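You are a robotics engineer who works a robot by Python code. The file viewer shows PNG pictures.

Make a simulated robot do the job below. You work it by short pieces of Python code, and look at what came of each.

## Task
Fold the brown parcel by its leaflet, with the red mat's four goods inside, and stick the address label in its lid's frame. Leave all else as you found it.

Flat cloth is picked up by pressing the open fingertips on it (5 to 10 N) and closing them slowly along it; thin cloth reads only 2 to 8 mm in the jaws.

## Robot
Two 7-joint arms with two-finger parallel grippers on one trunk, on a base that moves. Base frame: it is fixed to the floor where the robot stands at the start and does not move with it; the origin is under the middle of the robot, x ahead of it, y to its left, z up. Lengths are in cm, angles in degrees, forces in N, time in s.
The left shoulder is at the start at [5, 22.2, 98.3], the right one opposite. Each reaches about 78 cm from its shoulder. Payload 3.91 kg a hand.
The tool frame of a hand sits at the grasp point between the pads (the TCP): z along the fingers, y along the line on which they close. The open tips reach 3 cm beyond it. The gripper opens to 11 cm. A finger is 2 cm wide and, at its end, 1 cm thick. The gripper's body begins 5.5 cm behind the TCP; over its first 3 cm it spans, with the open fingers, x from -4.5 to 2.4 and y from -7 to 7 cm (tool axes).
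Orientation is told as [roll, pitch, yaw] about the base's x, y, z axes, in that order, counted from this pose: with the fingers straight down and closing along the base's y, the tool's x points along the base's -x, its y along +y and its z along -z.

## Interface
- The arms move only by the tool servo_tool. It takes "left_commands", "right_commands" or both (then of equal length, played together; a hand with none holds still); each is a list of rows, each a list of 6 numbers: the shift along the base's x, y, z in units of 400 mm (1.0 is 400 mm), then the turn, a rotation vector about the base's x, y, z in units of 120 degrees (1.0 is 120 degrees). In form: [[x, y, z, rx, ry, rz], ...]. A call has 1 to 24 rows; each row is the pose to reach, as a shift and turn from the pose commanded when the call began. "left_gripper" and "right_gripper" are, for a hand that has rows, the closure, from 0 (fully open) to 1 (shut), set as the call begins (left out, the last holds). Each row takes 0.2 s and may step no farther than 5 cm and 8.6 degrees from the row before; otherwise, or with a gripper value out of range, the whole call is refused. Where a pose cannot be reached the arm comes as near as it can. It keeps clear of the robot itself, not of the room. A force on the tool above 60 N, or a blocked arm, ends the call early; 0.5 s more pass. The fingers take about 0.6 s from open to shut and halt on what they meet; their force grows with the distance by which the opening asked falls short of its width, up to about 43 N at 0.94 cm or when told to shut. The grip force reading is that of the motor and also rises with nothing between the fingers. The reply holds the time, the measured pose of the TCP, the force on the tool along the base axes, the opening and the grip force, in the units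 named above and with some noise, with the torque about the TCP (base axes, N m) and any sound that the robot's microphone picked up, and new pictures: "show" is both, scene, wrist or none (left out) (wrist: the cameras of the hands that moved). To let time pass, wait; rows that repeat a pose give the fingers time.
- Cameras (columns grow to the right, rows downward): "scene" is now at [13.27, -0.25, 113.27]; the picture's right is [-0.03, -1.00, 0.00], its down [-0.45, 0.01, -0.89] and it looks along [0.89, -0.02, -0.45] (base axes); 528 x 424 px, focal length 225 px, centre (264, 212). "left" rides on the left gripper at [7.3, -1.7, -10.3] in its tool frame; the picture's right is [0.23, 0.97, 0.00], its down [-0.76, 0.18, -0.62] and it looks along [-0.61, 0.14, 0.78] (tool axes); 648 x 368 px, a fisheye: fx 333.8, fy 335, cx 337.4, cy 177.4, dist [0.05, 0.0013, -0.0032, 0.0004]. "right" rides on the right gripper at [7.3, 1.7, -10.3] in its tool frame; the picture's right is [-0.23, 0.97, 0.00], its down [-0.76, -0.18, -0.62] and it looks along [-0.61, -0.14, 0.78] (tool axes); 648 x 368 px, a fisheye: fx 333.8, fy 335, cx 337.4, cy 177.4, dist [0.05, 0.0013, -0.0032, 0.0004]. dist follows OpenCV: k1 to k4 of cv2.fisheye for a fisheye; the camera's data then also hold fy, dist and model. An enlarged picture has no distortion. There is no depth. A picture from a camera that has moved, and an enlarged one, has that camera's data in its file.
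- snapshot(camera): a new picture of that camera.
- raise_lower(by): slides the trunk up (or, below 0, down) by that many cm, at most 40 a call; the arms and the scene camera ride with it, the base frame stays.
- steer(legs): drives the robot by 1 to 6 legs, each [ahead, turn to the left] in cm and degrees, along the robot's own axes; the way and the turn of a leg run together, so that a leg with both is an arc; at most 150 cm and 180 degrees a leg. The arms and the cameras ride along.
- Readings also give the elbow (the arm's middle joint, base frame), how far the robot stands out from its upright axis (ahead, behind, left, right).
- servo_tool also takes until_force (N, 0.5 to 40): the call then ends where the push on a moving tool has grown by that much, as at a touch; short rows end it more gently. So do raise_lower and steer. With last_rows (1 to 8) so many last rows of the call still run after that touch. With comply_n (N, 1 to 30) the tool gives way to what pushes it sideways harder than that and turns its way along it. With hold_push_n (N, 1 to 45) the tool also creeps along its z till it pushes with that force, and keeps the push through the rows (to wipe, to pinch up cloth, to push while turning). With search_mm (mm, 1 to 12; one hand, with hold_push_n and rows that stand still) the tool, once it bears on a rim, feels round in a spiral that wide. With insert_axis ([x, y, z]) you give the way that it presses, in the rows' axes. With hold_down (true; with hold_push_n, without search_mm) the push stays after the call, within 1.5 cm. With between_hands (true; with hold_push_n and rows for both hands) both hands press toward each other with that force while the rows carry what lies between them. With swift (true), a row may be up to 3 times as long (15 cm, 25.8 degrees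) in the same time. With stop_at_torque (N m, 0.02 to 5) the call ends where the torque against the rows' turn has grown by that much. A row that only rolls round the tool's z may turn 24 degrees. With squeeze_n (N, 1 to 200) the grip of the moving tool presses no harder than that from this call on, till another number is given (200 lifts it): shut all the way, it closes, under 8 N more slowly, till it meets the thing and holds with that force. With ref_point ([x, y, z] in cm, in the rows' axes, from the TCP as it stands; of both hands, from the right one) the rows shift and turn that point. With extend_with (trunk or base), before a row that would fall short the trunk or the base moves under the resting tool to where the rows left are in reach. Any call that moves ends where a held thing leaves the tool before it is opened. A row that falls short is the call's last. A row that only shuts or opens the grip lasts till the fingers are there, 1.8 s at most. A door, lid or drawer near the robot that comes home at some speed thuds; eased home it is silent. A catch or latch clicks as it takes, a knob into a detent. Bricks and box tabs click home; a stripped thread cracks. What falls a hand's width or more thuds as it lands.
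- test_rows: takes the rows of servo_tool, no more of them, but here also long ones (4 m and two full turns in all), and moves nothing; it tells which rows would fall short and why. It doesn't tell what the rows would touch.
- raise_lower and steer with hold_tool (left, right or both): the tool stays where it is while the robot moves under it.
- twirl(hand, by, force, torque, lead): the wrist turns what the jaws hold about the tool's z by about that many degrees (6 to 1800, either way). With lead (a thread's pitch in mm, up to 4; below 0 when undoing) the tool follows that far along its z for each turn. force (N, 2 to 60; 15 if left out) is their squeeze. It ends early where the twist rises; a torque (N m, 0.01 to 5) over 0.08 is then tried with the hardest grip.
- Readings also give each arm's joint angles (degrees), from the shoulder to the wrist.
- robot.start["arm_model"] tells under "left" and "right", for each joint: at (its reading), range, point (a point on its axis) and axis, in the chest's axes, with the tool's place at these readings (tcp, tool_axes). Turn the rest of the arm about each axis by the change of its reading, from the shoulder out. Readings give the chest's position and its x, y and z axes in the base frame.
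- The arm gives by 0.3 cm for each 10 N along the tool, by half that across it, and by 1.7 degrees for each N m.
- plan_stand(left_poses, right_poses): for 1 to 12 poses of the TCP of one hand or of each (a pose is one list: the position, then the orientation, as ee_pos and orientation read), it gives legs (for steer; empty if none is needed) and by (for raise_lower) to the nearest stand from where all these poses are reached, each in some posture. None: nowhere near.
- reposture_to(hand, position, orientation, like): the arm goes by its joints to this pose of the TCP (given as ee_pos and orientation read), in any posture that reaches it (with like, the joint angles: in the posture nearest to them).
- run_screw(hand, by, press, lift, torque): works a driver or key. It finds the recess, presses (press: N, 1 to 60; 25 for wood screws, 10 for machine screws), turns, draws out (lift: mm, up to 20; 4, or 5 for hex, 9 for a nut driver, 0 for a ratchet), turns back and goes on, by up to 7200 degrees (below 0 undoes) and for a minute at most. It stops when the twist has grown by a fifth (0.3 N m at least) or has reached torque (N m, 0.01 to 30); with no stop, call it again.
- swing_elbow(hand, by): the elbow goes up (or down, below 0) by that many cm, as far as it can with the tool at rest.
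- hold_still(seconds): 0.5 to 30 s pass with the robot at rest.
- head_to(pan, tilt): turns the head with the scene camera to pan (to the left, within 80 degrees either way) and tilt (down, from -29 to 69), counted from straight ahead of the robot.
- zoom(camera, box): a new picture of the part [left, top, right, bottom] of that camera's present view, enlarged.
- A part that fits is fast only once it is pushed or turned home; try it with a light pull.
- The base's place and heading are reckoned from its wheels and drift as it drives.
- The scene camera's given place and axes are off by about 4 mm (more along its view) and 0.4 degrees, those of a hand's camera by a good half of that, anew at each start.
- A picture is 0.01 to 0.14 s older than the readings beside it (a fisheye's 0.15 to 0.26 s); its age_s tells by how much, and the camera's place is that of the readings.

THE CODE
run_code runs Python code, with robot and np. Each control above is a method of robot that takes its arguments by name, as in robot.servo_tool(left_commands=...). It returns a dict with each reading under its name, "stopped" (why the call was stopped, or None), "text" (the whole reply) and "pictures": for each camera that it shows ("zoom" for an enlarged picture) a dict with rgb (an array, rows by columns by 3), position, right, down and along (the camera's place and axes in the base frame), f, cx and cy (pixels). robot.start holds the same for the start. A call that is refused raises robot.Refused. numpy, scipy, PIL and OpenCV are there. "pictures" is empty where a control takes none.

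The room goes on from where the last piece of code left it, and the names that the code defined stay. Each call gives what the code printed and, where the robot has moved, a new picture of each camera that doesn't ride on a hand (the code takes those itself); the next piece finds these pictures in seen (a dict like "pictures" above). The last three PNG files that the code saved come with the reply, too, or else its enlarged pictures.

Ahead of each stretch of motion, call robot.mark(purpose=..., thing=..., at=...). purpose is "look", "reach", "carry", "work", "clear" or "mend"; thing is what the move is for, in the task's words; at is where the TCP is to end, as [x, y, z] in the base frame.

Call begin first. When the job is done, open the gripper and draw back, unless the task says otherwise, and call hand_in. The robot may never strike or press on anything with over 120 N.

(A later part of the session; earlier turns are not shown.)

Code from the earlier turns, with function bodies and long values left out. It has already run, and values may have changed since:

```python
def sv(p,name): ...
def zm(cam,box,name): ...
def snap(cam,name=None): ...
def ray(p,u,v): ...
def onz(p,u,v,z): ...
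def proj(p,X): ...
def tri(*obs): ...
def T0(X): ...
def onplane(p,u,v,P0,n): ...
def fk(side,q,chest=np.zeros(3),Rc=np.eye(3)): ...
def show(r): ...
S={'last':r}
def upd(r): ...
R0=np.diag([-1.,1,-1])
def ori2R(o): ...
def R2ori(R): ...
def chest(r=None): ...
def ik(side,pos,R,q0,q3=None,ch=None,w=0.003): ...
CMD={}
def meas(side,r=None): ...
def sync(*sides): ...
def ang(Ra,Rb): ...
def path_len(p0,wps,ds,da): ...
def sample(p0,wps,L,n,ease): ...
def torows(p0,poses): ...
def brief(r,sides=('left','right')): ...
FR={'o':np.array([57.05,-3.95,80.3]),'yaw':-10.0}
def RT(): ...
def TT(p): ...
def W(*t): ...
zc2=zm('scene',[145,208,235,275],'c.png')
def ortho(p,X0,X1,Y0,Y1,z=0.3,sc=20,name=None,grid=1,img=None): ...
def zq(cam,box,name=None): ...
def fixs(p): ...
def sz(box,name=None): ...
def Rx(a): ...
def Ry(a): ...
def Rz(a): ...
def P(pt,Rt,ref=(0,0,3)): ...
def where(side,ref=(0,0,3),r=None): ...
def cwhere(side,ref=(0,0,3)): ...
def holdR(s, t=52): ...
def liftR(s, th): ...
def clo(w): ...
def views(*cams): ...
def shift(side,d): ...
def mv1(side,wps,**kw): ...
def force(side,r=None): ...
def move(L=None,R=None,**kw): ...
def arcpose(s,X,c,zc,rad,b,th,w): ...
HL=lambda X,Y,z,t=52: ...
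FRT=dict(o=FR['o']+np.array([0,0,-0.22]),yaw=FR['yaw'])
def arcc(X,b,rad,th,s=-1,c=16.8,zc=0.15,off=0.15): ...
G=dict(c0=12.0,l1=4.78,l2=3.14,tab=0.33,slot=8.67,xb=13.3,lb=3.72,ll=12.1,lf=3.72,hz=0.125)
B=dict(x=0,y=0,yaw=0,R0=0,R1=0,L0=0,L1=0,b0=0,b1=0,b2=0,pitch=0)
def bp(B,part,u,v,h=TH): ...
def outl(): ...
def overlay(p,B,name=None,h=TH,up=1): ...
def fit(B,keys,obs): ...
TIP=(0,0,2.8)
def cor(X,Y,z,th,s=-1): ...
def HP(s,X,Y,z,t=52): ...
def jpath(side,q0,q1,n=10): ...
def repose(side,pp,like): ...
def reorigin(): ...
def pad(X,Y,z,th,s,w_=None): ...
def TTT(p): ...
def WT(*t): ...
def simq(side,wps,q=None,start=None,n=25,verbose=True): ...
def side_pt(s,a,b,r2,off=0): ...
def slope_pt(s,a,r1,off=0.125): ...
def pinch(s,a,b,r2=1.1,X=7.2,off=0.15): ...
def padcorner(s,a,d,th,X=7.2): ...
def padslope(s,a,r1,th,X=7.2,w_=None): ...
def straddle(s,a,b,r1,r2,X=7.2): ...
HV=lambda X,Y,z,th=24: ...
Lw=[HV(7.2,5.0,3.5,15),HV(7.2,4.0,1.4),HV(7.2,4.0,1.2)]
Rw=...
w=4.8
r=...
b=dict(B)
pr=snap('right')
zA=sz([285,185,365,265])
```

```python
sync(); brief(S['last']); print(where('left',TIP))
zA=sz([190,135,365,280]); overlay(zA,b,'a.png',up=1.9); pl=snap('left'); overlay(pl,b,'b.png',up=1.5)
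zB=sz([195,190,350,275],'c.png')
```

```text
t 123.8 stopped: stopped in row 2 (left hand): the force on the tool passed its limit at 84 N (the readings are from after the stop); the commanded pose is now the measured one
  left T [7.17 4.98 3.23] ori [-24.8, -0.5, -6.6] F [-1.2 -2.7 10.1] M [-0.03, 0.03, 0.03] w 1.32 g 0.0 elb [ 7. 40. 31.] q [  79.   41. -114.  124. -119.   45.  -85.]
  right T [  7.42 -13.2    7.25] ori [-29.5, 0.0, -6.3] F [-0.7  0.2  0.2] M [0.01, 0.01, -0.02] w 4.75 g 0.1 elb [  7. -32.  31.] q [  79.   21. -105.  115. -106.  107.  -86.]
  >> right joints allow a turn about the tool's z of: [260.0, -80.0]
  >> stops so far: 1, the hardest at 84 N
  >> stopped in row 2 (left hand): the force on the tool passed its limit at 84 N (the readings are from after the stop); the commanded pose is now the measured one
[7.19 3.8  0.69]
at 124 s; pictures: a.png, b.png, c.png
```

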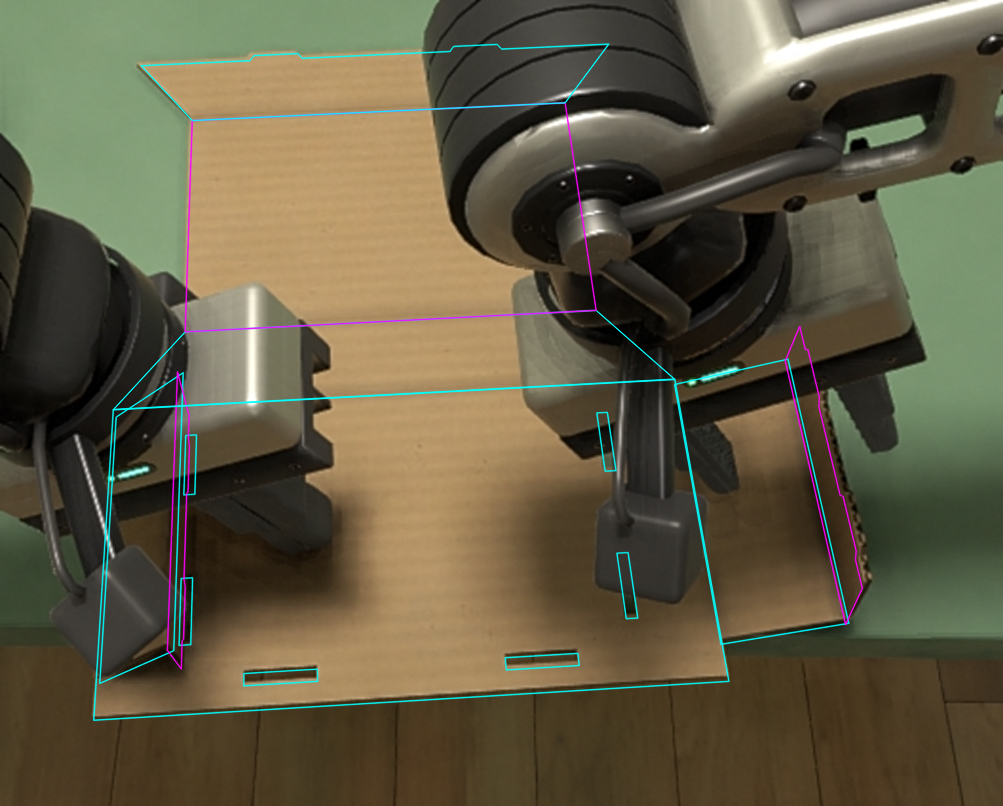

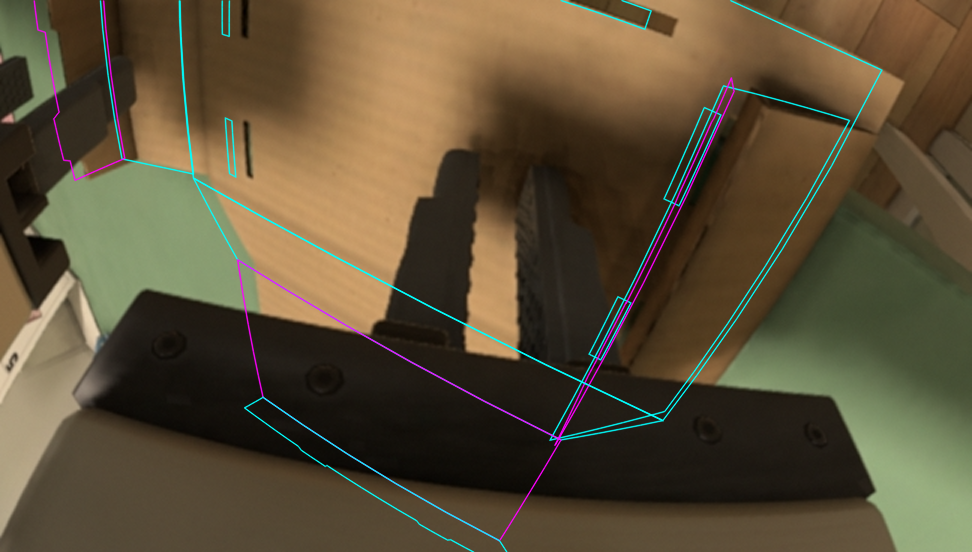

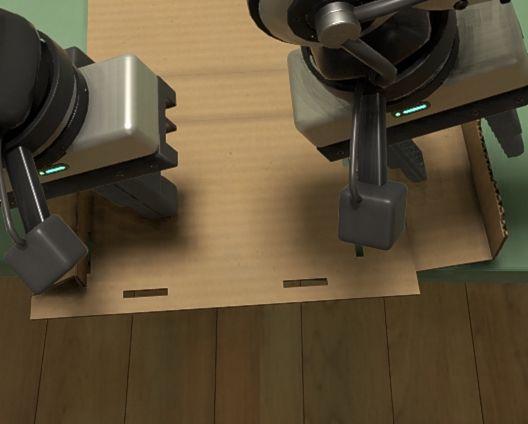

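```python
print(S['last']['chest position'],S['last']['robot x, y, heading'],S['last']['chest axes'])
r=upd(robot.hold_still(seconds=0.6)); brief(r); print(r['chest position'],r['robot x, y, heading'],r['chest axes'])
zA=sz([190,135,365,280]); overlay(zA,b,'a.png',up=1.9); pl=snap('left'); overlay(pl,b,'b.png',up=1.5);pr=snap('right'); overlay(pr,b,'c.png',up=1.5);
```

```text
[28.38, -2.53, 117.17] [28.48, -2.32, -9.9] [[0.9851, -0.172, 0.0006], [0.172, 0.9851, 0.0001], [-0.0006, 0.0, 1.0]]
t 124.5 stopped: None
  left T [7.28 5.39 3.07] ori [-24.2, -0.3, -6.4] F [-0.9  1.6  5.8] M [0.06, 0.04, 0.03] w 0.01 g 0.0 elb [ 7. 40. 31.] q [  78.   41. -114.  124. -119.   45.  -85.]
  right T [  7.43 -13.17   7.23] ori [-29.5, 0.0, -6.3] F [ 1.  -0.2  0. ] M [0.01, -0.03, -0.03] w 4.75 g 0.1 elb [  7. -32.  31.] q [  79.   21. -105.  115. -106.  107.  -86.]
  >> stops so far: 1, the hardest at 84 N
[28.4, -2.5, 117.17] [28.48, -2.31, -9.9] [[0.9851, -0.1719, 0.0004], [0.1719, 0.9851, -0.0001], [-0.0004, 0.0002, 1.0]]
at 124 s; pictures: scene, a.png, b.png, c.png
```

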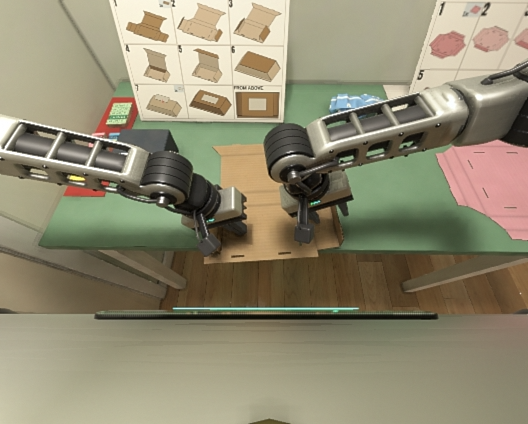

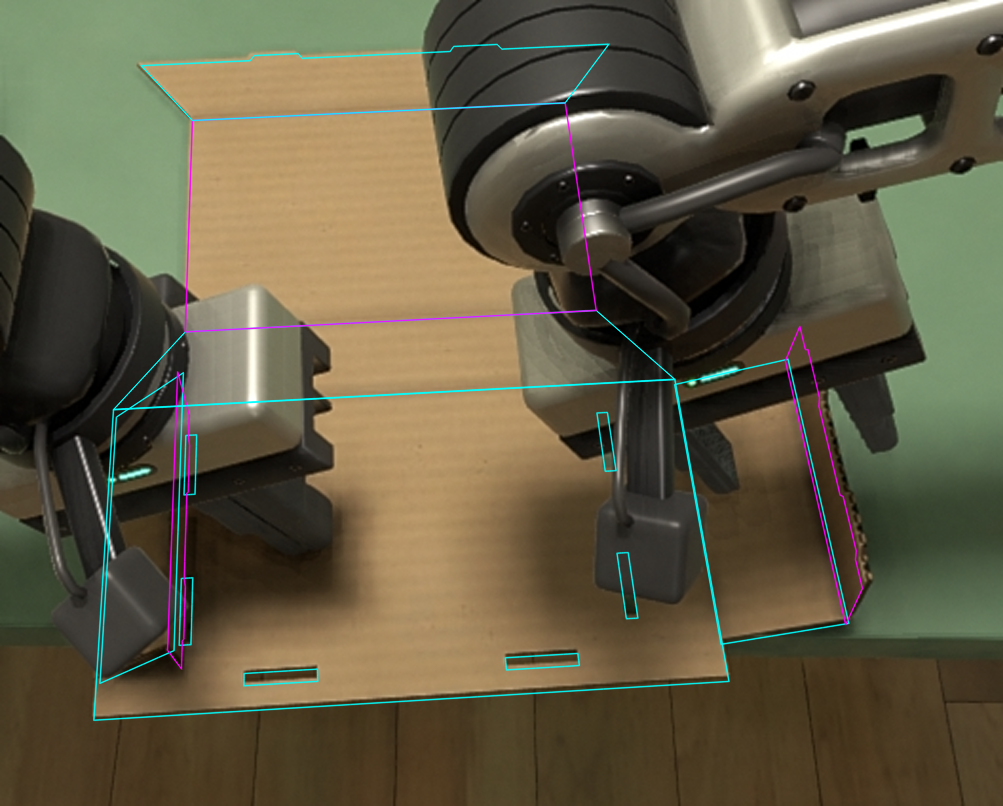

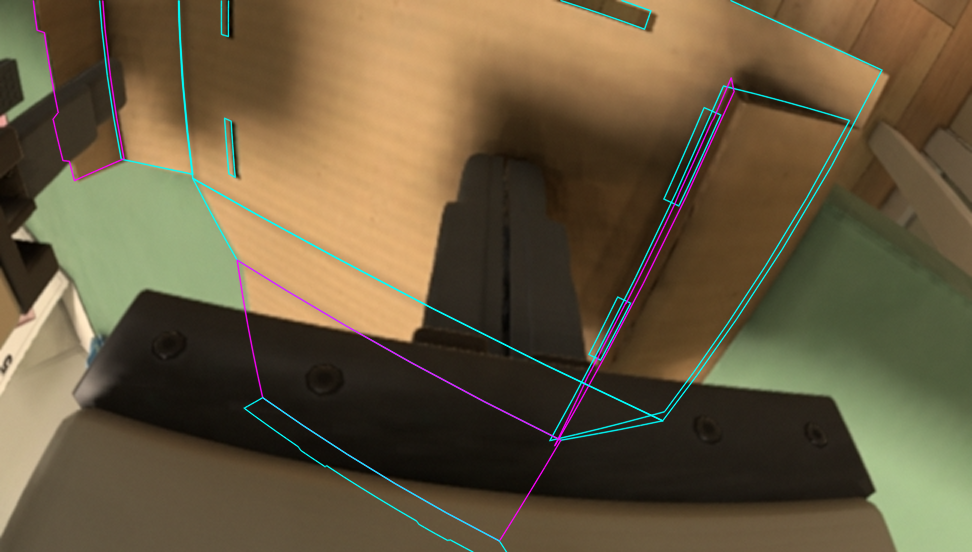

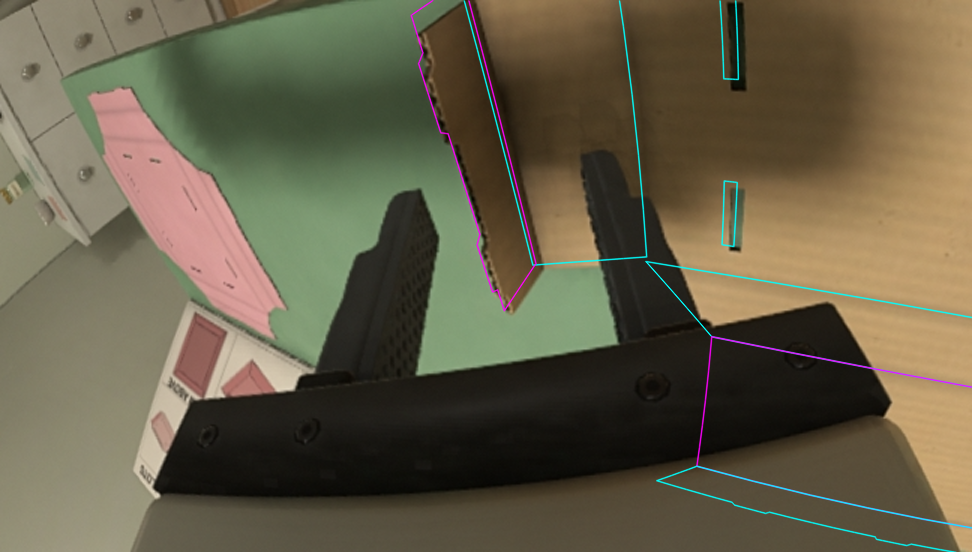

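```python
k=1.9
fit(B,['x','y','yaw'],[(zA,('base',12,0),(93/k,716/k)),(zA,('base',-12,0),(727/k,676/k)),(zA,('b2',11.7,G['lf']),(137/k,63/k))])
bb=dict(B); fit(bb,['x','y'],[(pr,('base',-8.67,5.47),(738/1.5,90/1.5)),(pr,('base',-8.67,9.12),(737/1.5,188/1.5)),(pr,('base',-8.67,11.87),(735/1.5,250/1.5))])
B['y']=(B['y']+bb['y'])/2; reorigin(); sync()
CMD['left']=(CMD['left'][0]+np.array([0,0,-0.15]),CMD['left'][1])
robot.mark(purpose='work',thing='fold the right side wall (step 3)',at=padslope(-1,127,2.9,14)[0].tolist())
r=move(L=shift('left',(0,0,-0.75)),R=[pad(7.2,-17.0,5.6,-20,-1),pad(7.2,-17.3,2.6,0,-1),pad(7.2,-17.15,1.2,4,-1)],n=7)
Rw=[pad(7.2,-16.8,0.55,4,-1)]+[padcorner(-1,a_,d,th) for a_,d,th in [(22,1.25,4),(32,1.25,4),(44,1.25,4),(56,1.3,5),(68,1.6,6),(80,1.9,7)]]+[padslope(-1,a_,r1,th) for a_,r1,th in [(92,2.9,8),(104,2.9,10),(116,2.9,12),(126,2.9,14)]]
if not r['stopped'] and force('left')[2]>14:
    r=move(R=Rw,n=18,hold=1)
print(force('left'))
b=dict(B); b.update(R0=127,R1=80)
pr=snap('right'); overlay(pr,b,'c.png',up=1.5); zR=sz([282,208,336,258]); overlay(zR,b,'a.png',h=0.125,up=1.5);
```

```text
{'x': 0.18, 'y': 0.03, 'yaw': 0.24} res 0.03
{'x': 0.23, 'y': 0.21} res 0.09
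t 126.3 stopped: None
  left T [6.99 5.12 2.99] ori [-24.5, -0.5, -6.5] F [-2.2  6.  19.2] M [0.15, 0.07, -0.02] w 0.01 g 0.0 elb [ 7. 39. 31.] q [  78.   41. -114.  124. -119.   45.  -85.]
  right T [  7.16 -14.9    4.2 ] ori [4.0, 0.1, -6.1] F [ 0.2 -0.4 -0.4] M [0.05, 0.0, 0.02] w 4.75 g 0.0 elb [ -1. -43.  30.] q [  74.   47. -102.  124. -112.   73. -103.]
  >> left joints allow a turn about the tool's z of: [120.0, -320.0]
  >> right joints allow a turn about the tool's z of: [300.0, -70.0]
  >> stops so far: 1, the hardest at 84 N
t 130.5 stopped: None
  right T [ 7.43 -8.91  6.11] ori [13.5, 0.0, -6.1] F [ 0.3 -2.8  1.1] M [-0.1, 0.03, 0.01] w 4.81 g 1.7 elb [  1. -41.  29.] q [  72.   42.  -97.  124. -110.   69. -100.]
  >> right joints allow a turn about the tool's z of: [300.0, -80.0]
  >> stops so far: 1, the hardest at 84 N
[-2.3   5.49 19.2 ]
at 131 s; pictures: scene, c.png, a.png
```

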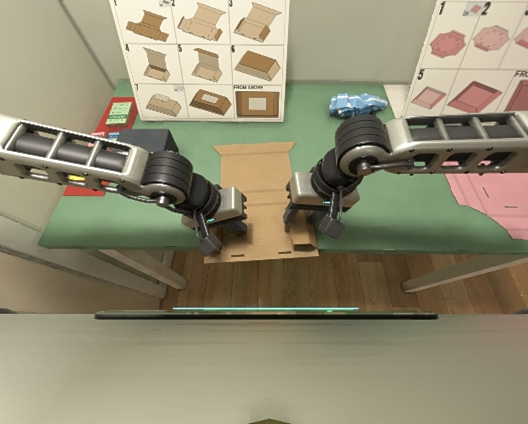

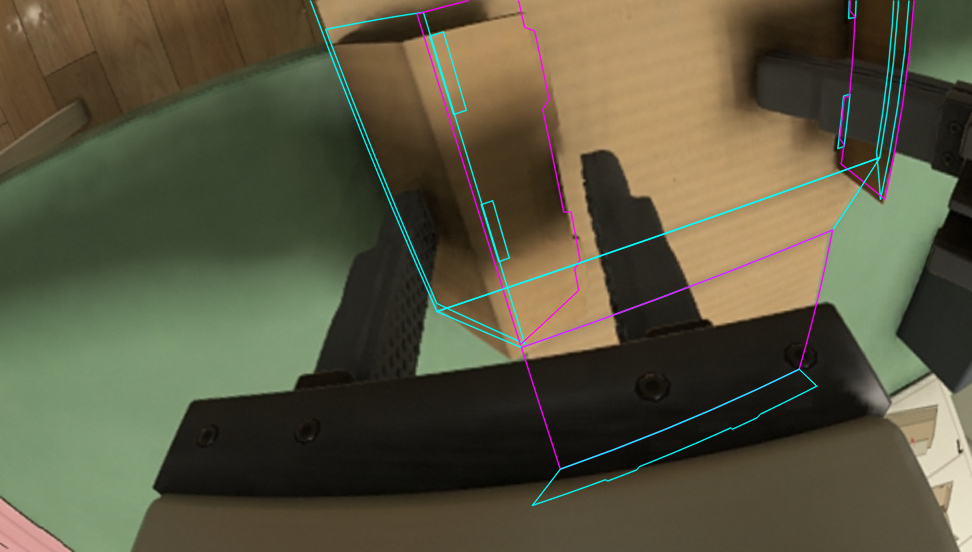

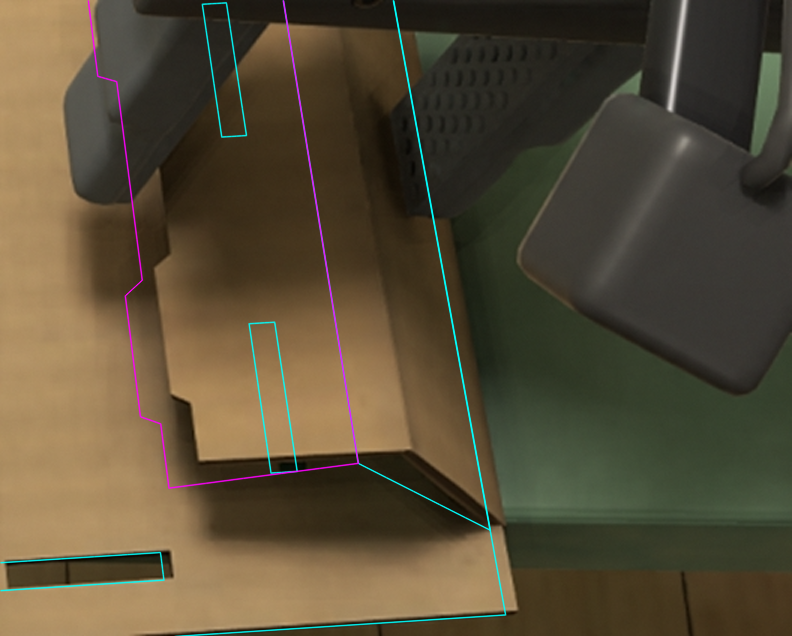

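```python
def fitR(zR,apex,edge,base=None):
    bb=dict(b)
    if base: fit(bb,['x','y'],[(zR,('base',-12,0),base)])
    else: bb.update(x=SB[0],y=SB[1])
    fit(bb,['R0','R1'],[(zR,('R0',1.47,G['l1'],0.125),apex),(zR,('R1',1.75,G['l2'],0.125),edge)])
    print('tab',side_pt(-1,bb['R0'],bb['R1'],3.47).round(2)); return bb
bb=fitR(zR,(410/1.5,450/1.5),(199/1.5,462/1.5),(517/1.5,611/1.5)); SB=(bb['x'],bb['y'])
zr=zq('right',[200,0,440,200]); overlay(zr,b,'c.png',h=0.125,up=1.3)
print(where('right',(0,-2.4,2.75)),where('right',(0,2.4,2.75)),cwhere('right',(0,-2.4,2.75)),cwhere('right',(0,2.4,2.75)))
```

```text
{'x': 0.01, 'y': -0.17} res 0.0
{'R0': 119.38, 'R1': 72.08} res 0.06
tab [-6.25  3.6 ]
[  7.43 -10.6    2.88] [ 7.43 -5.93  4.  ] [  7.2  -10.42   2.56] [ 7.2  -5.76  3.72]
at 131 s; pictures: c.png
```

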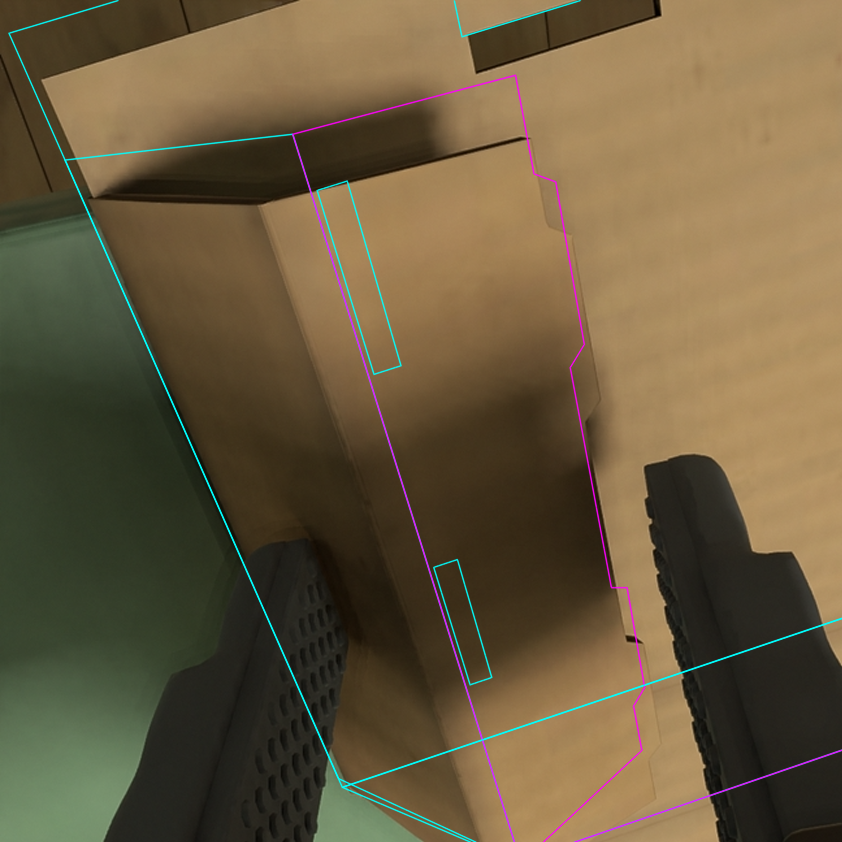

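```python
def off(pp,d): return (pp[0]+RT()@np.array(d,float),pp[1])
st=[straddle(-1,126,b_,2.8,2.3) for b_ in (75,90,105,116)]
r=move(R=[off(x[0],(0,-0.08,-0.05)) for x in st],n=8,ease=False,hold=1,right_gripper=clo(st[-1][1]),squeeze_n=12)
def tcp(X,Y,z,th,s): return P((X,Y,z),liftR(s,th),(0,0,0))
r=move(R=[tcp(7.2,-8.65,4.7,-17,-1),tcp(7.2,-8.55,4.35,-21,-1)],n=5,ease=False,hold=2,right_gripper=clo(2.0),squeeze_n=14)
zR=sz([282,208,336,258],'a.png'); zr=zq('right',[200,0,440,200],'c.png')
```

```text
t 132.6 stopped: None
  right T [ 7.16 -9.14  5.14] ori [-10.7, -0.1, -6.1] F [ 0.  -5.   0.2] M [-0.27, 0.11, 0.05] w 3.14 g 9.4 elb [  6. -34.  30.] q [  76.   25. -103.  117. -110.   90.  -88.]
  >> right joints allow a turn about the tool's z of: [270.0, -90.0]
  >> stops so far: 1, the hardest at 84 N
t 134.0 stopped: None
  right T [ 7.32 -8.62  4.72] ori [-21.6, -0.3, -6.0] F [ 1.3 -2.7  5.6] M [-0.28, 0.11, 0.0] w 2.89 g 12.4 elb [  8. -30.  30.] q [  77.   16. -106.  111. -108.   98.  -85.]
  >> right joints allow a turn about the tool's z of: [260.0, -90.0]
  >> stops so far: 1, the hardest at 84 N
at 134 s; pictures: scene, a.png, c.png
```

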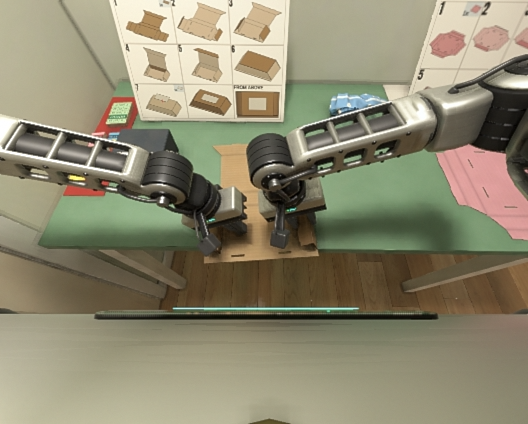

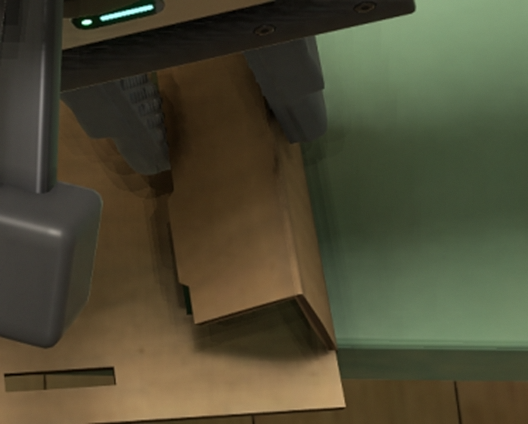

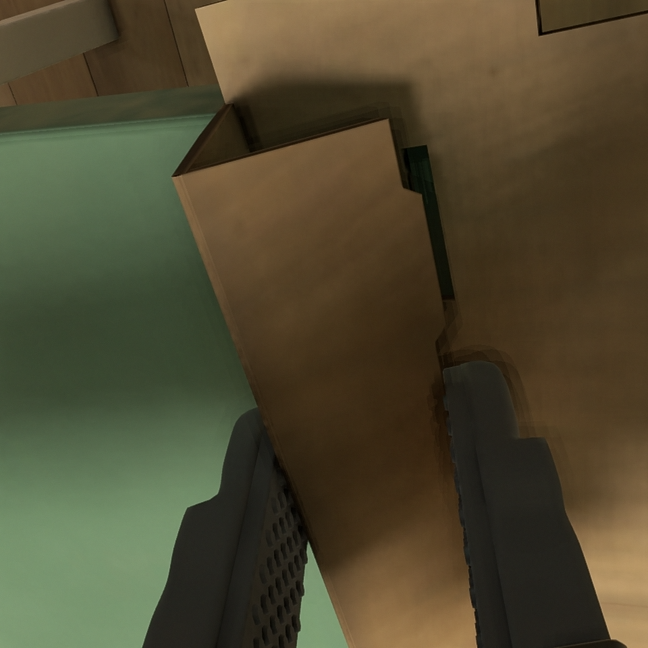

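```python
b.update(R0=110,R1=120)
bb=fitR(zR,(301,293),(195,324),(344,406))
b2=dict(b); fit(b2,['x','y'],[(zr,('base',-12,0),(196,9)),(zr,('base',-8.45,2.72),(427,146)),(zr,('base',-8.45,5.47),(455,299))])
fit(b2,['R0','R1'],[(zr,('R0',1.47,G['l1'],0.125),(174,177)),(zr,('R1',1.75,G['l2'],0.125),(388,119))])
print(side_pt(-1,b2['R0'],b2['R1'],0),side_pt(-1,b2['R0'],b2['R1'],3.14))
print(where('right',(0,-1.45,2.75)),where('right',(0,1.45,2.75)),force('left'))
```

```text
{'x': 0.04, 'y': -0.15} res 0.0
{'R0': 110.81, 'R1': 118.09} res 0.05
tab [-8.02  1.98]
{'x': 0.24, 'y': 0.26} res 0.12
{'R0': 111.36, 'R1': 117.52} res 0.05
[-10.26   4.58] [-8.19  2.21]
[  7.34 -10.98   2.7 ] [ 7.34 -8.28  1.63] [-1.77  6.15 19.3 ]
at 134 s; pictures: none, as the robot has not moved
```

```python
robot.mark(purpose='mend',thing='re-seat the fingers on the right side wall',at=padslope(-1,131,2.9,16,w_=3.4)[0].tolist())
r=move(R=[padslope(-1,116,2.8,-12,w_=4.4),padslope(-1,124,2.9,4,w_=4.4),padslope(-1,131,2.9,16,w_=4.4)],n=7,hold=1,right_gripper=clo(4.4),squeeze_n=200)
r=move(R=[padslope(-1,131,2.9,13,w_=3.3)],n=3,hold=2,right_gripper=clo(3.3),squeeze_n=12)
zR=sz([282,208,336,258],'a.png'); zr=zq('right',[200,0,440,200],'c.png')
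print(where('right',(0,-1.65,2.75)),where('right',(0,1.65,2.75)),cwhere('right',(0,-1.65,2.75)))
```

```text
t 135.8 stopped: None
  right T [ 7.32 -9.01  5.91] ori [15.8, -0.3, -6.2] F [-0.4 -1.2  2.2] M [-0.1, -0.01, 0.01] w 4.36 g 0.5 elb [  0. -42.  29.] q [  71.   44.  -96.  124. -110.   67. -102.]
  >> right joints allow a turn about the tool's z of: [300.0, -70.0]
  >> stops so far: 1, the hardest at 84 N
t 136.8 stopped: None
  right T [ 7.24 -9.19  5.58] ori [13.0, -0.1, -6.0] F [-0.5 -0.6  3.8] M [-0.09, 0.04, -0.02] w 3.51 g 0.0 elb [  1. -41.  29.] q [  71.   42.  -97.  124. -110.   69. -100.]
  >> right joints allow a turn about the tool's z of: [300.0, -80.0]
  >> stops so far: 1, the hardest at 84 N
[  7.25 -10.18   2.53] [ 7.24 -6.96  3.27] [  7.2  -10.21   2.41]
at 137 s; pictures: scene, a.png, c.png
```

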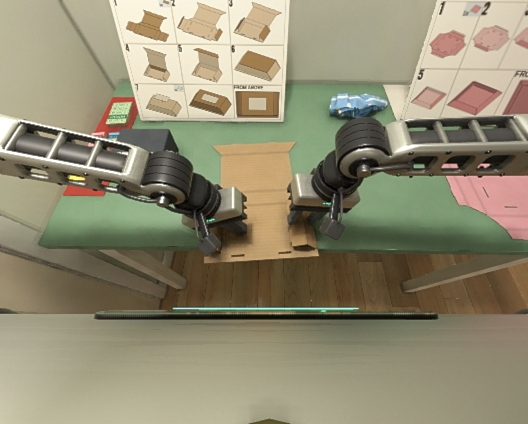

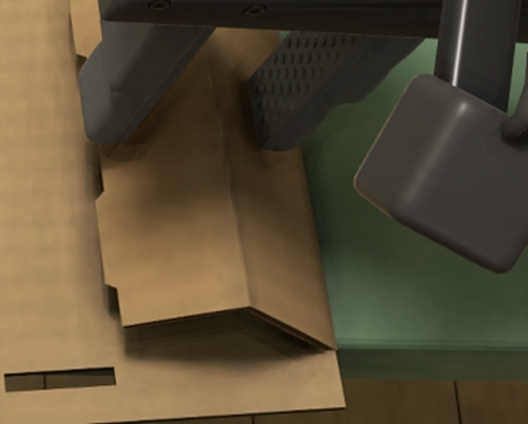

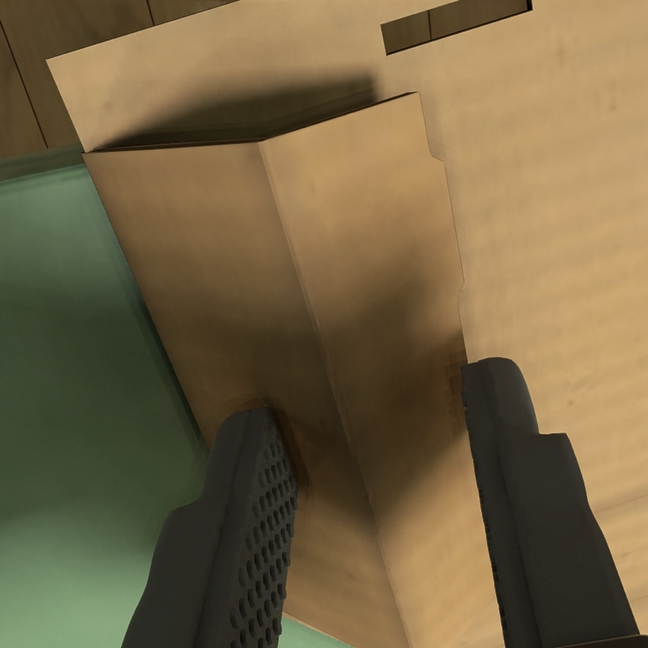

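```python
b.update(R0=130,R1=80); bb=fitR(zR,(248,307),(123,326))
robot.mark(purpose='work',thing='fold the right side wall (step 3)',at=tcp(7.2,-8.55,4.35,-21,-1)[0].tolist())
st=[straddle(-1,128,b_,2.8,2.15) for b_ in (90,105,116)]
print([np.round(x[1:],2) for x in st])
r=move(R=[x[0] for x in st],n=6,ease=False,hold=1,right_gripper=clo(st[-1][1]),squeeze_n=12)
if r['right_gripper_width']<2.7:
    r=move(R=[tcp(7.2,-8.6,4.7,-17,-1),tcp(7.2,-8.5,4.3,-21,-1)],n=5,ease=False,hold=2,right_gripper=clo(2.0),squeeze_n=14)
zR=sz([282,208,336,258],'a.png'); zr=zq('right',[200,0,440,200],'c.png')
```

```text
{'R0': 126.48, 'R1': 83.31} res 0.01
tab [-6.15  2.24]
[array([3.13, 4.8 ]), array([ 2.76, -3.31]), array([ 2.45, -9.38])]
t 138.5 stopped: None
  right T [ 7.3  -8.69  5.02] ori [-9.6, -0.3, -5.9] F [-1.2  0.8  3.4] M [0.02, 0.09, -0.01] w 2.43 g 1.2 elb [  6. -34.  29.] q [  76.   25. -102.  117. -110.   90.  -89.]
  >> right joints allow a turn about the tool's z of: [270.0, -80.0]
  >> stops so far: 1, the hardest at 84 N
t 140.8 stopped: stopped in row 7 (right hand): the held thing left the tool; the commanded pose is now the measured one
  right T [ 7.31 -8.5   4.69] ori [-21.6, 0.0, -6.0] F [-0.2 -1.1  1.7] M [0.01, 0.02, 0.03] w 2.35 g 2.5 elb [  8. -30.  29.] q [  76.   16. -105.  111. -108.   99.  -86.]
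  >> right joints allow a turn about the tool's z of: [260.0, -90.0]
  >> stops so far: 1, the hardest at 84 N
  >> stopped in row 7 (right hand): the held thing left the tool; the commanded pose is now the measured one
at 141 s; pictures: scene, a.png, c.png
```

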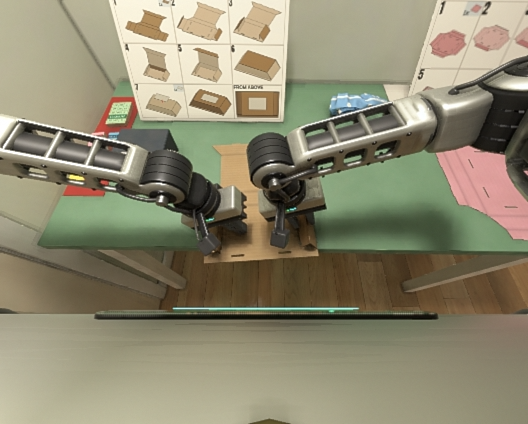

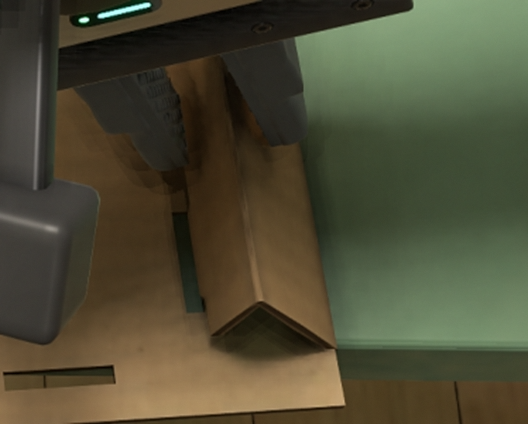

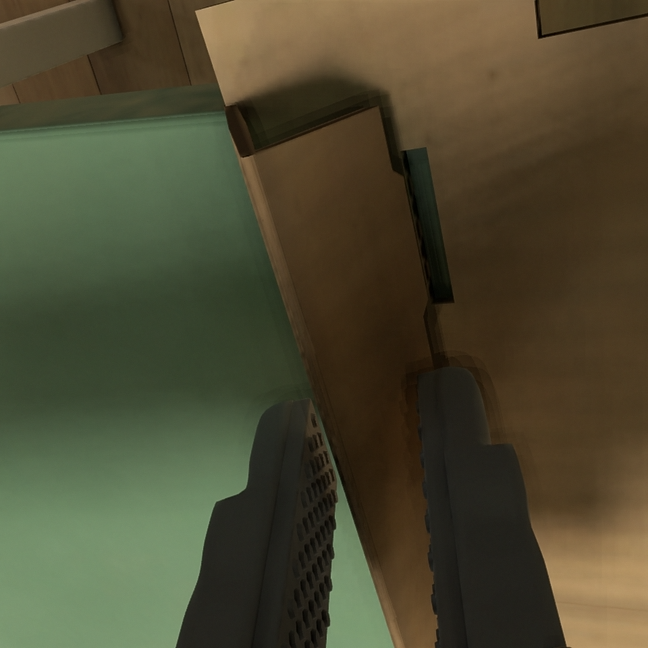

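```python
r=upd(robot.hold_still(seconds=0.5)); brief(r); sync('right')
zR=sz([282,208,336,258],'a.png'); zr=zq('right',[200,0,440,200],'c.png')
```

```text
t 141.4 stopped: None
  left T [7.23 5.1  3.05] ori [-24.4, -0.6, -6.6] F [0.1 1.2 5.2] M [-0.02, 0.0, -0.02] w 0.01 g 0.0 elb [ 7. 40. 31.] q [  79.   41. -114.  124. -119.   45.  -85.]
  right T [ 7.31 -8.51  4.67] ori [-21.8, 0.0, -6.0] F [-0.1 -2.3  1.1] M [-0.1, 0.01, -0.01] w 1.9 g 4.0 elb [  8. -30.  29.] q [  76.   16. -105.  110. -108.   99.  -86.]
  >> stops so far: 1, the hardest at 84 N
at 141 s; pictures: scene, a.png, c.png
```

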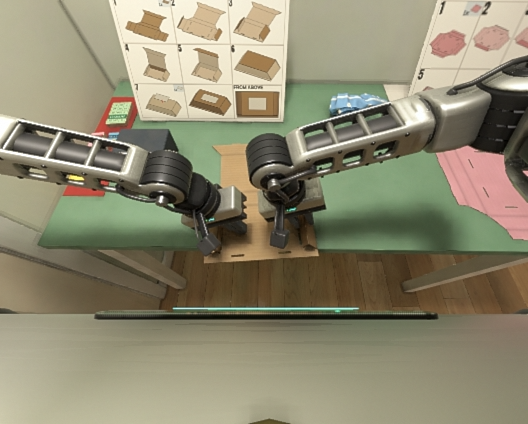

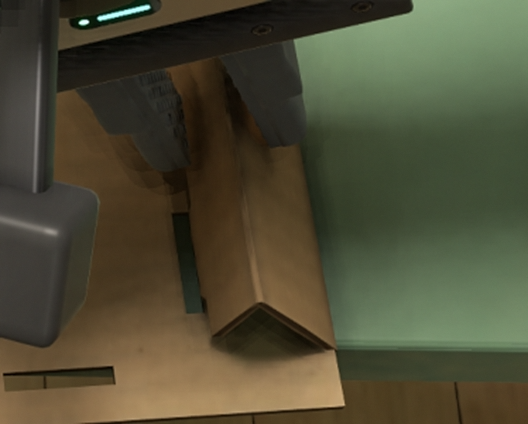

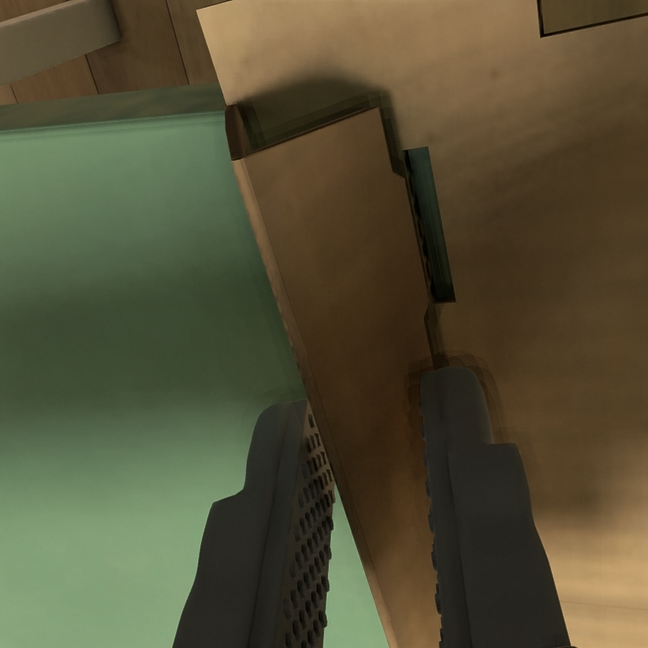

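```python
b.update(R0=125,R1=138)
bb=fitR(zR,(260,302),(212,335),(344,406))
b2=dict(b); fit(b2,['x','y'],[(zr,('base',-12,0),(197,9)),(zr,('base',-8.45,2.72),(428,147)),(zr,('base',-8.45,5.47),(456,301))])
fit(b2,['R0','R1'],[(zr,('R0',1.47,G['l1'],0.125),(233,160)),(zr,('R1',1.75,G['l2'],0.125),(379,107))])
print(side_pt(-1,b2['R0'],b2['R1'],0),side_pt(-1,b2['R0'],b2['R1'],3.47))
print(where('right',(0,-0.95,2.75)),where('right',(0,0.95,2.75)))
```

```text
{'x': 0.07, 'y': -0.17} res 0.0
{'R0': 122.3, 'R1': 136.2} res 0.02
tab [-8.75  0.76]
{'x': 0.47, 'y': 0.31} res 0.12
{'R0': 120.93, 'R1': 134.59} res 0.04
[-9.54  4.23] [-8.68  0.87]
[  7.32 -10.41   2.47] [ 7.31 -8.65  1.76]
at 141 s; pictures: none, as the robot has not moved
```

```python
sync('left')
r=move(L=shift('left',(0,0.1,-0.7)),R=[shift('right',(0,0.28,-0.25)),shift('right',(0,0.38,-0.75))],n=5,ease=False,hold=2)
zR=sz([282,208,336,258],'a.png'); zr=zq('right',[200,0,440,200],'c.png')
```

```text
t 142.9 stopped: None
  left T [6.98 5.05 2.81] ori [-24.9, -0.8, -6.6] F [-2.2  2.  18.1] M [0.04, 0.01, 0.03] w 0.01 g 0.1 elb [ 7. 40. 31.] q [  78.   41. -114.  124. -120.   45.  -86.]
  right T [ 7.28 -8.34  4.22] ori [-22.4, -0.2, -6.2] F [ 0.5 -3.5 12.1] M [-0.34, 0.05, 0.0] w 2.12 g 4.2 elb [  8. -29.  29.] q [  76.   15. -106.  109. -108.   99.  -85.]
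  >> left joints allow a turn about the tool's z of: [120.0, -60.0]
  >> right joints allow a turn about the tool's z of: [260.0, -90.0]
  >> stops so far: 1, the hardest at 84 N
at 143 s; pictures: scene, a.png, c.png
```

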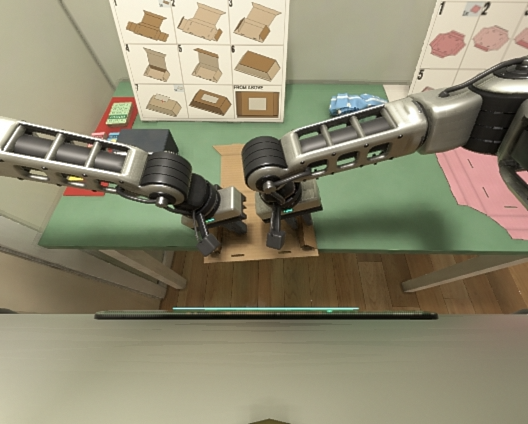

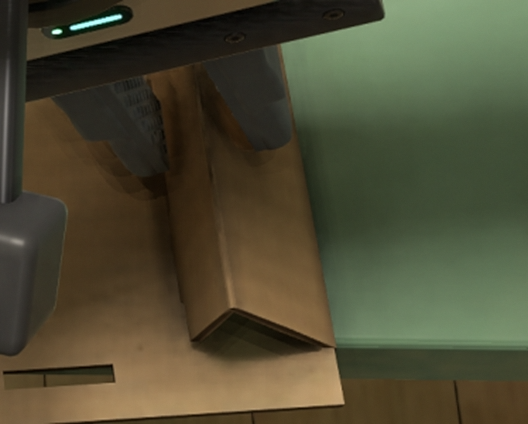

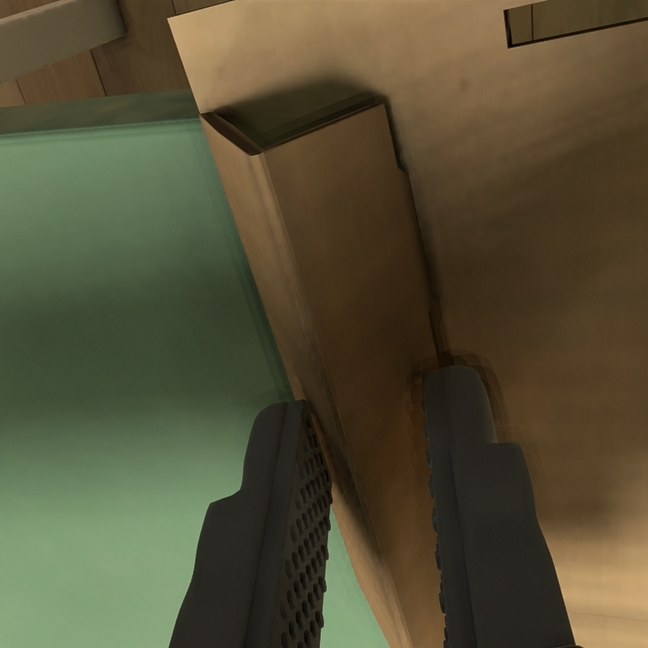

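```python
r=move(R=[shift('right',(0,-0.12,0.2))],n=3,ease=False,hold=2,right_gripper=clo(1.62),squeeze_n=16)
zR=sz([282,208,336,258],'a.png'); zr=zq('right',[200,0,440,200],'c.png')
```

```text
t 144.3 stopped: None
  right T [ 7.29 -8.38  4.2 ] ori [-22.2, 0.1, -5.8] F [ 0.7 -1.5  7.8] M [-0.25, -0.02, 0.0] w 1.8 g 5.4 elb [  8. -29.  29.] q [  76.   15. -106.  109. -108.   99.  -86.]
  >> right joints allow a turn about the tool's z of: [260.0, -90.0]
  >> heard: click, click
  >> stops so far: 1, the hardest at 84 N
at 144 s; pictures: scene, a.png, c.png
```

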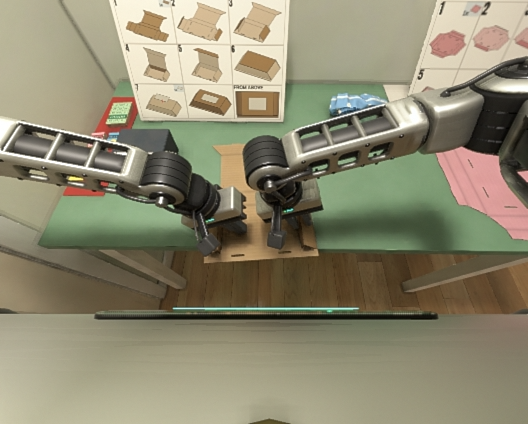

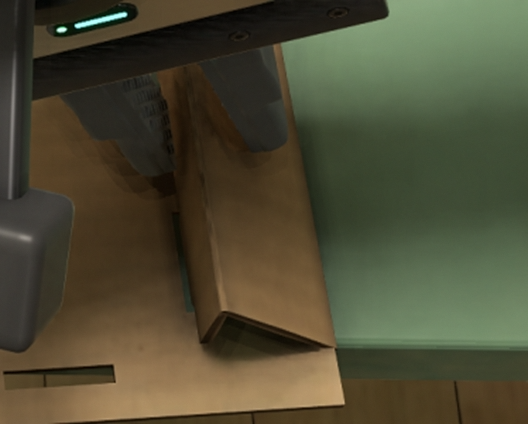

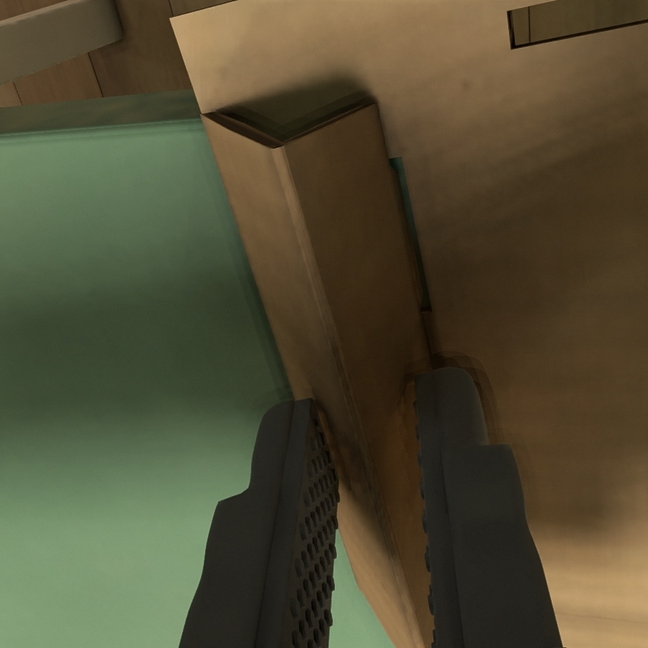

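```python
r=move(R=[shift('right',(0,0.03,-0.3))],n=2,ease=False,hold=1,quiet=True); print(force('right'))
robot.mark(purpose='clear',thing='right side wall',at=P((12,-20,7),liftR(-1,15),TIP)[0].tolist())
r=move(R=[shift('right',(0,0,0.6))],n=2,right_gripper=clo(3.2),squeeze_n=200,quiet=True)
Lw=[HV(7.2,4.1,0.0),HV(7.2,4.3,1.6),HV(8,5,6,10)]
Rw=[P((7.2,-8.8,4.6),liftR(-1,-12),TIP),P((9,-14,7),liftR(-1,0),TIP),P((12,-20,7),liftR(-1,15),TIP)]
r=move(L=Lw,R=Rw,n=8)
B.update(R0=135.5,R1=135.5)
zA=sz([190,135,365,280]); overlay(zA,B,'a.png',up=1.9); zG=sz([60,90,190,205],'b.png')
```

```text
[-0.09 -1.02 14.4 ]
t 148.5 stopped: None
  left T [7.84 5.35 8.65] ori [-10.2, 0.3, -6.0] F [ 0.  -0.1  0.1] M [-0.01, 0.0, 0.01] w 0.01 g 0.1 elb [ 9. 36. 36.] q [  90.   34. -110.  126. -104.   64.  -82.]
  right T [ 11.8  -20.69   9.59] ori [15.0, 0.1, -5.9] F [-0.6 -0.4 -0.2] M [0.03, 0.02, -0.02] w 3.22 g 0.0 elb [ -6. -48.  33.] q [  75.   62.  -91.  119.  -93.   70. -128.]
  >> left joints allow a turn about the tool's z of: [90.0, -260.0]
  >> right joints allow a turn about the tool's z of: [300.0, -40.0]
  >> stops so far: 1, the hardest at 84 N
at 149 s; pictures: scene, a.png, b.png
```

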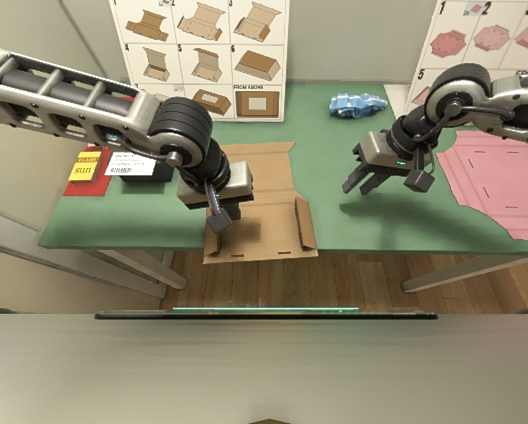

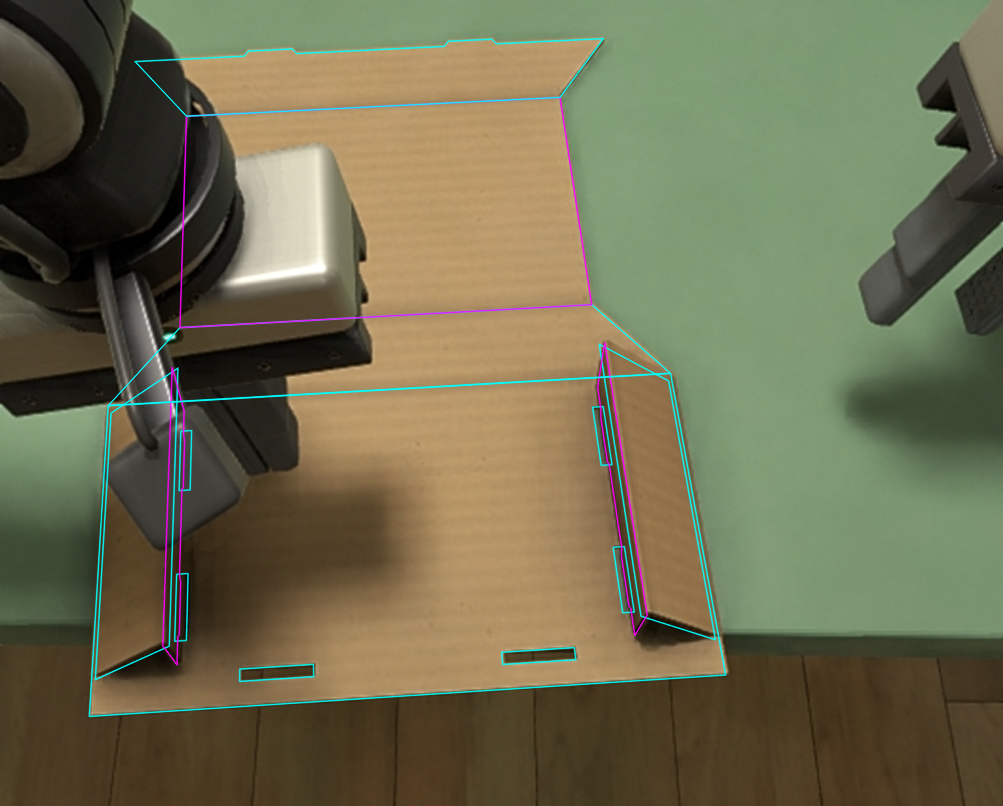

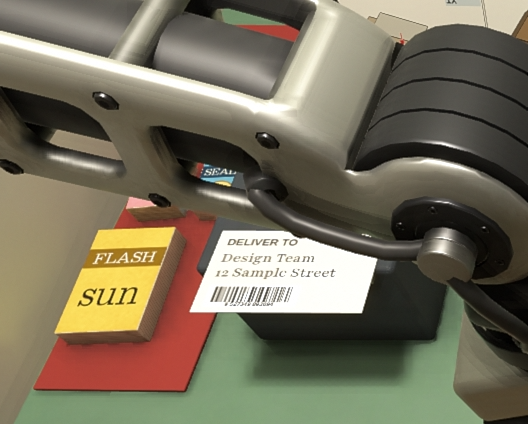

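```python
FRB=dict(FR)
def use(F): FR.clear(); FR.update(F)
use(FRT)
zc2f=fixs(zc2); zc2f['position']=zc2f['position']+RT()@np.array([-0.15,-0.05,0])
ortho(zc2f,10,50,30,50,1.65,24,'a.png'); ortho(zG,8,30,18,48,1.65,30,'b.png')
for k,(a_,b_) in {'flashFL':((58,293),(55,330)),'flashFR':((140,299),(137,333)),'flashBL':((123,211),(95,229)),'flashBR':((203,215),(177,229)),'labFL':((229,261),(190,312)),'labFR':((403,278),(367,311)),'labBL':((276,199),(222,231))}.items():
    X,e=tri((zc2f,*a_),(zG,*b_)); print(k,TT(X),e)
print('shoulder',TT(fk('left',S['last']['left_joint angles'],*chest())[2][1]),'blank',TT(FRB['o']),FRB['yaw']-FRT['yaw'])
```

```text
flashFL [15.04 44.29  1.57] [0.08, 0.08]
flashFR [14.52 38.44  2.08] [0.03, 0.03]
flashBL [23.88 45.06  1.56] [0.08, 0.08]
flashBR [23.81 39.18  1.77] [0.04, 0.04]
labFL [12.   30.63  7.59] [0.02, 0.02]
labFR [12.49 20.7   7.11] [0.05, 0.05]
labBL [18.12 30.63  7.69] [0.02, 0.02]
shoulder [-23.21  18.98  36.63] blank [-4.53 -2.91  0.  ] 3.869813019662688
at 149 s; pictures: a.png, b.png
```

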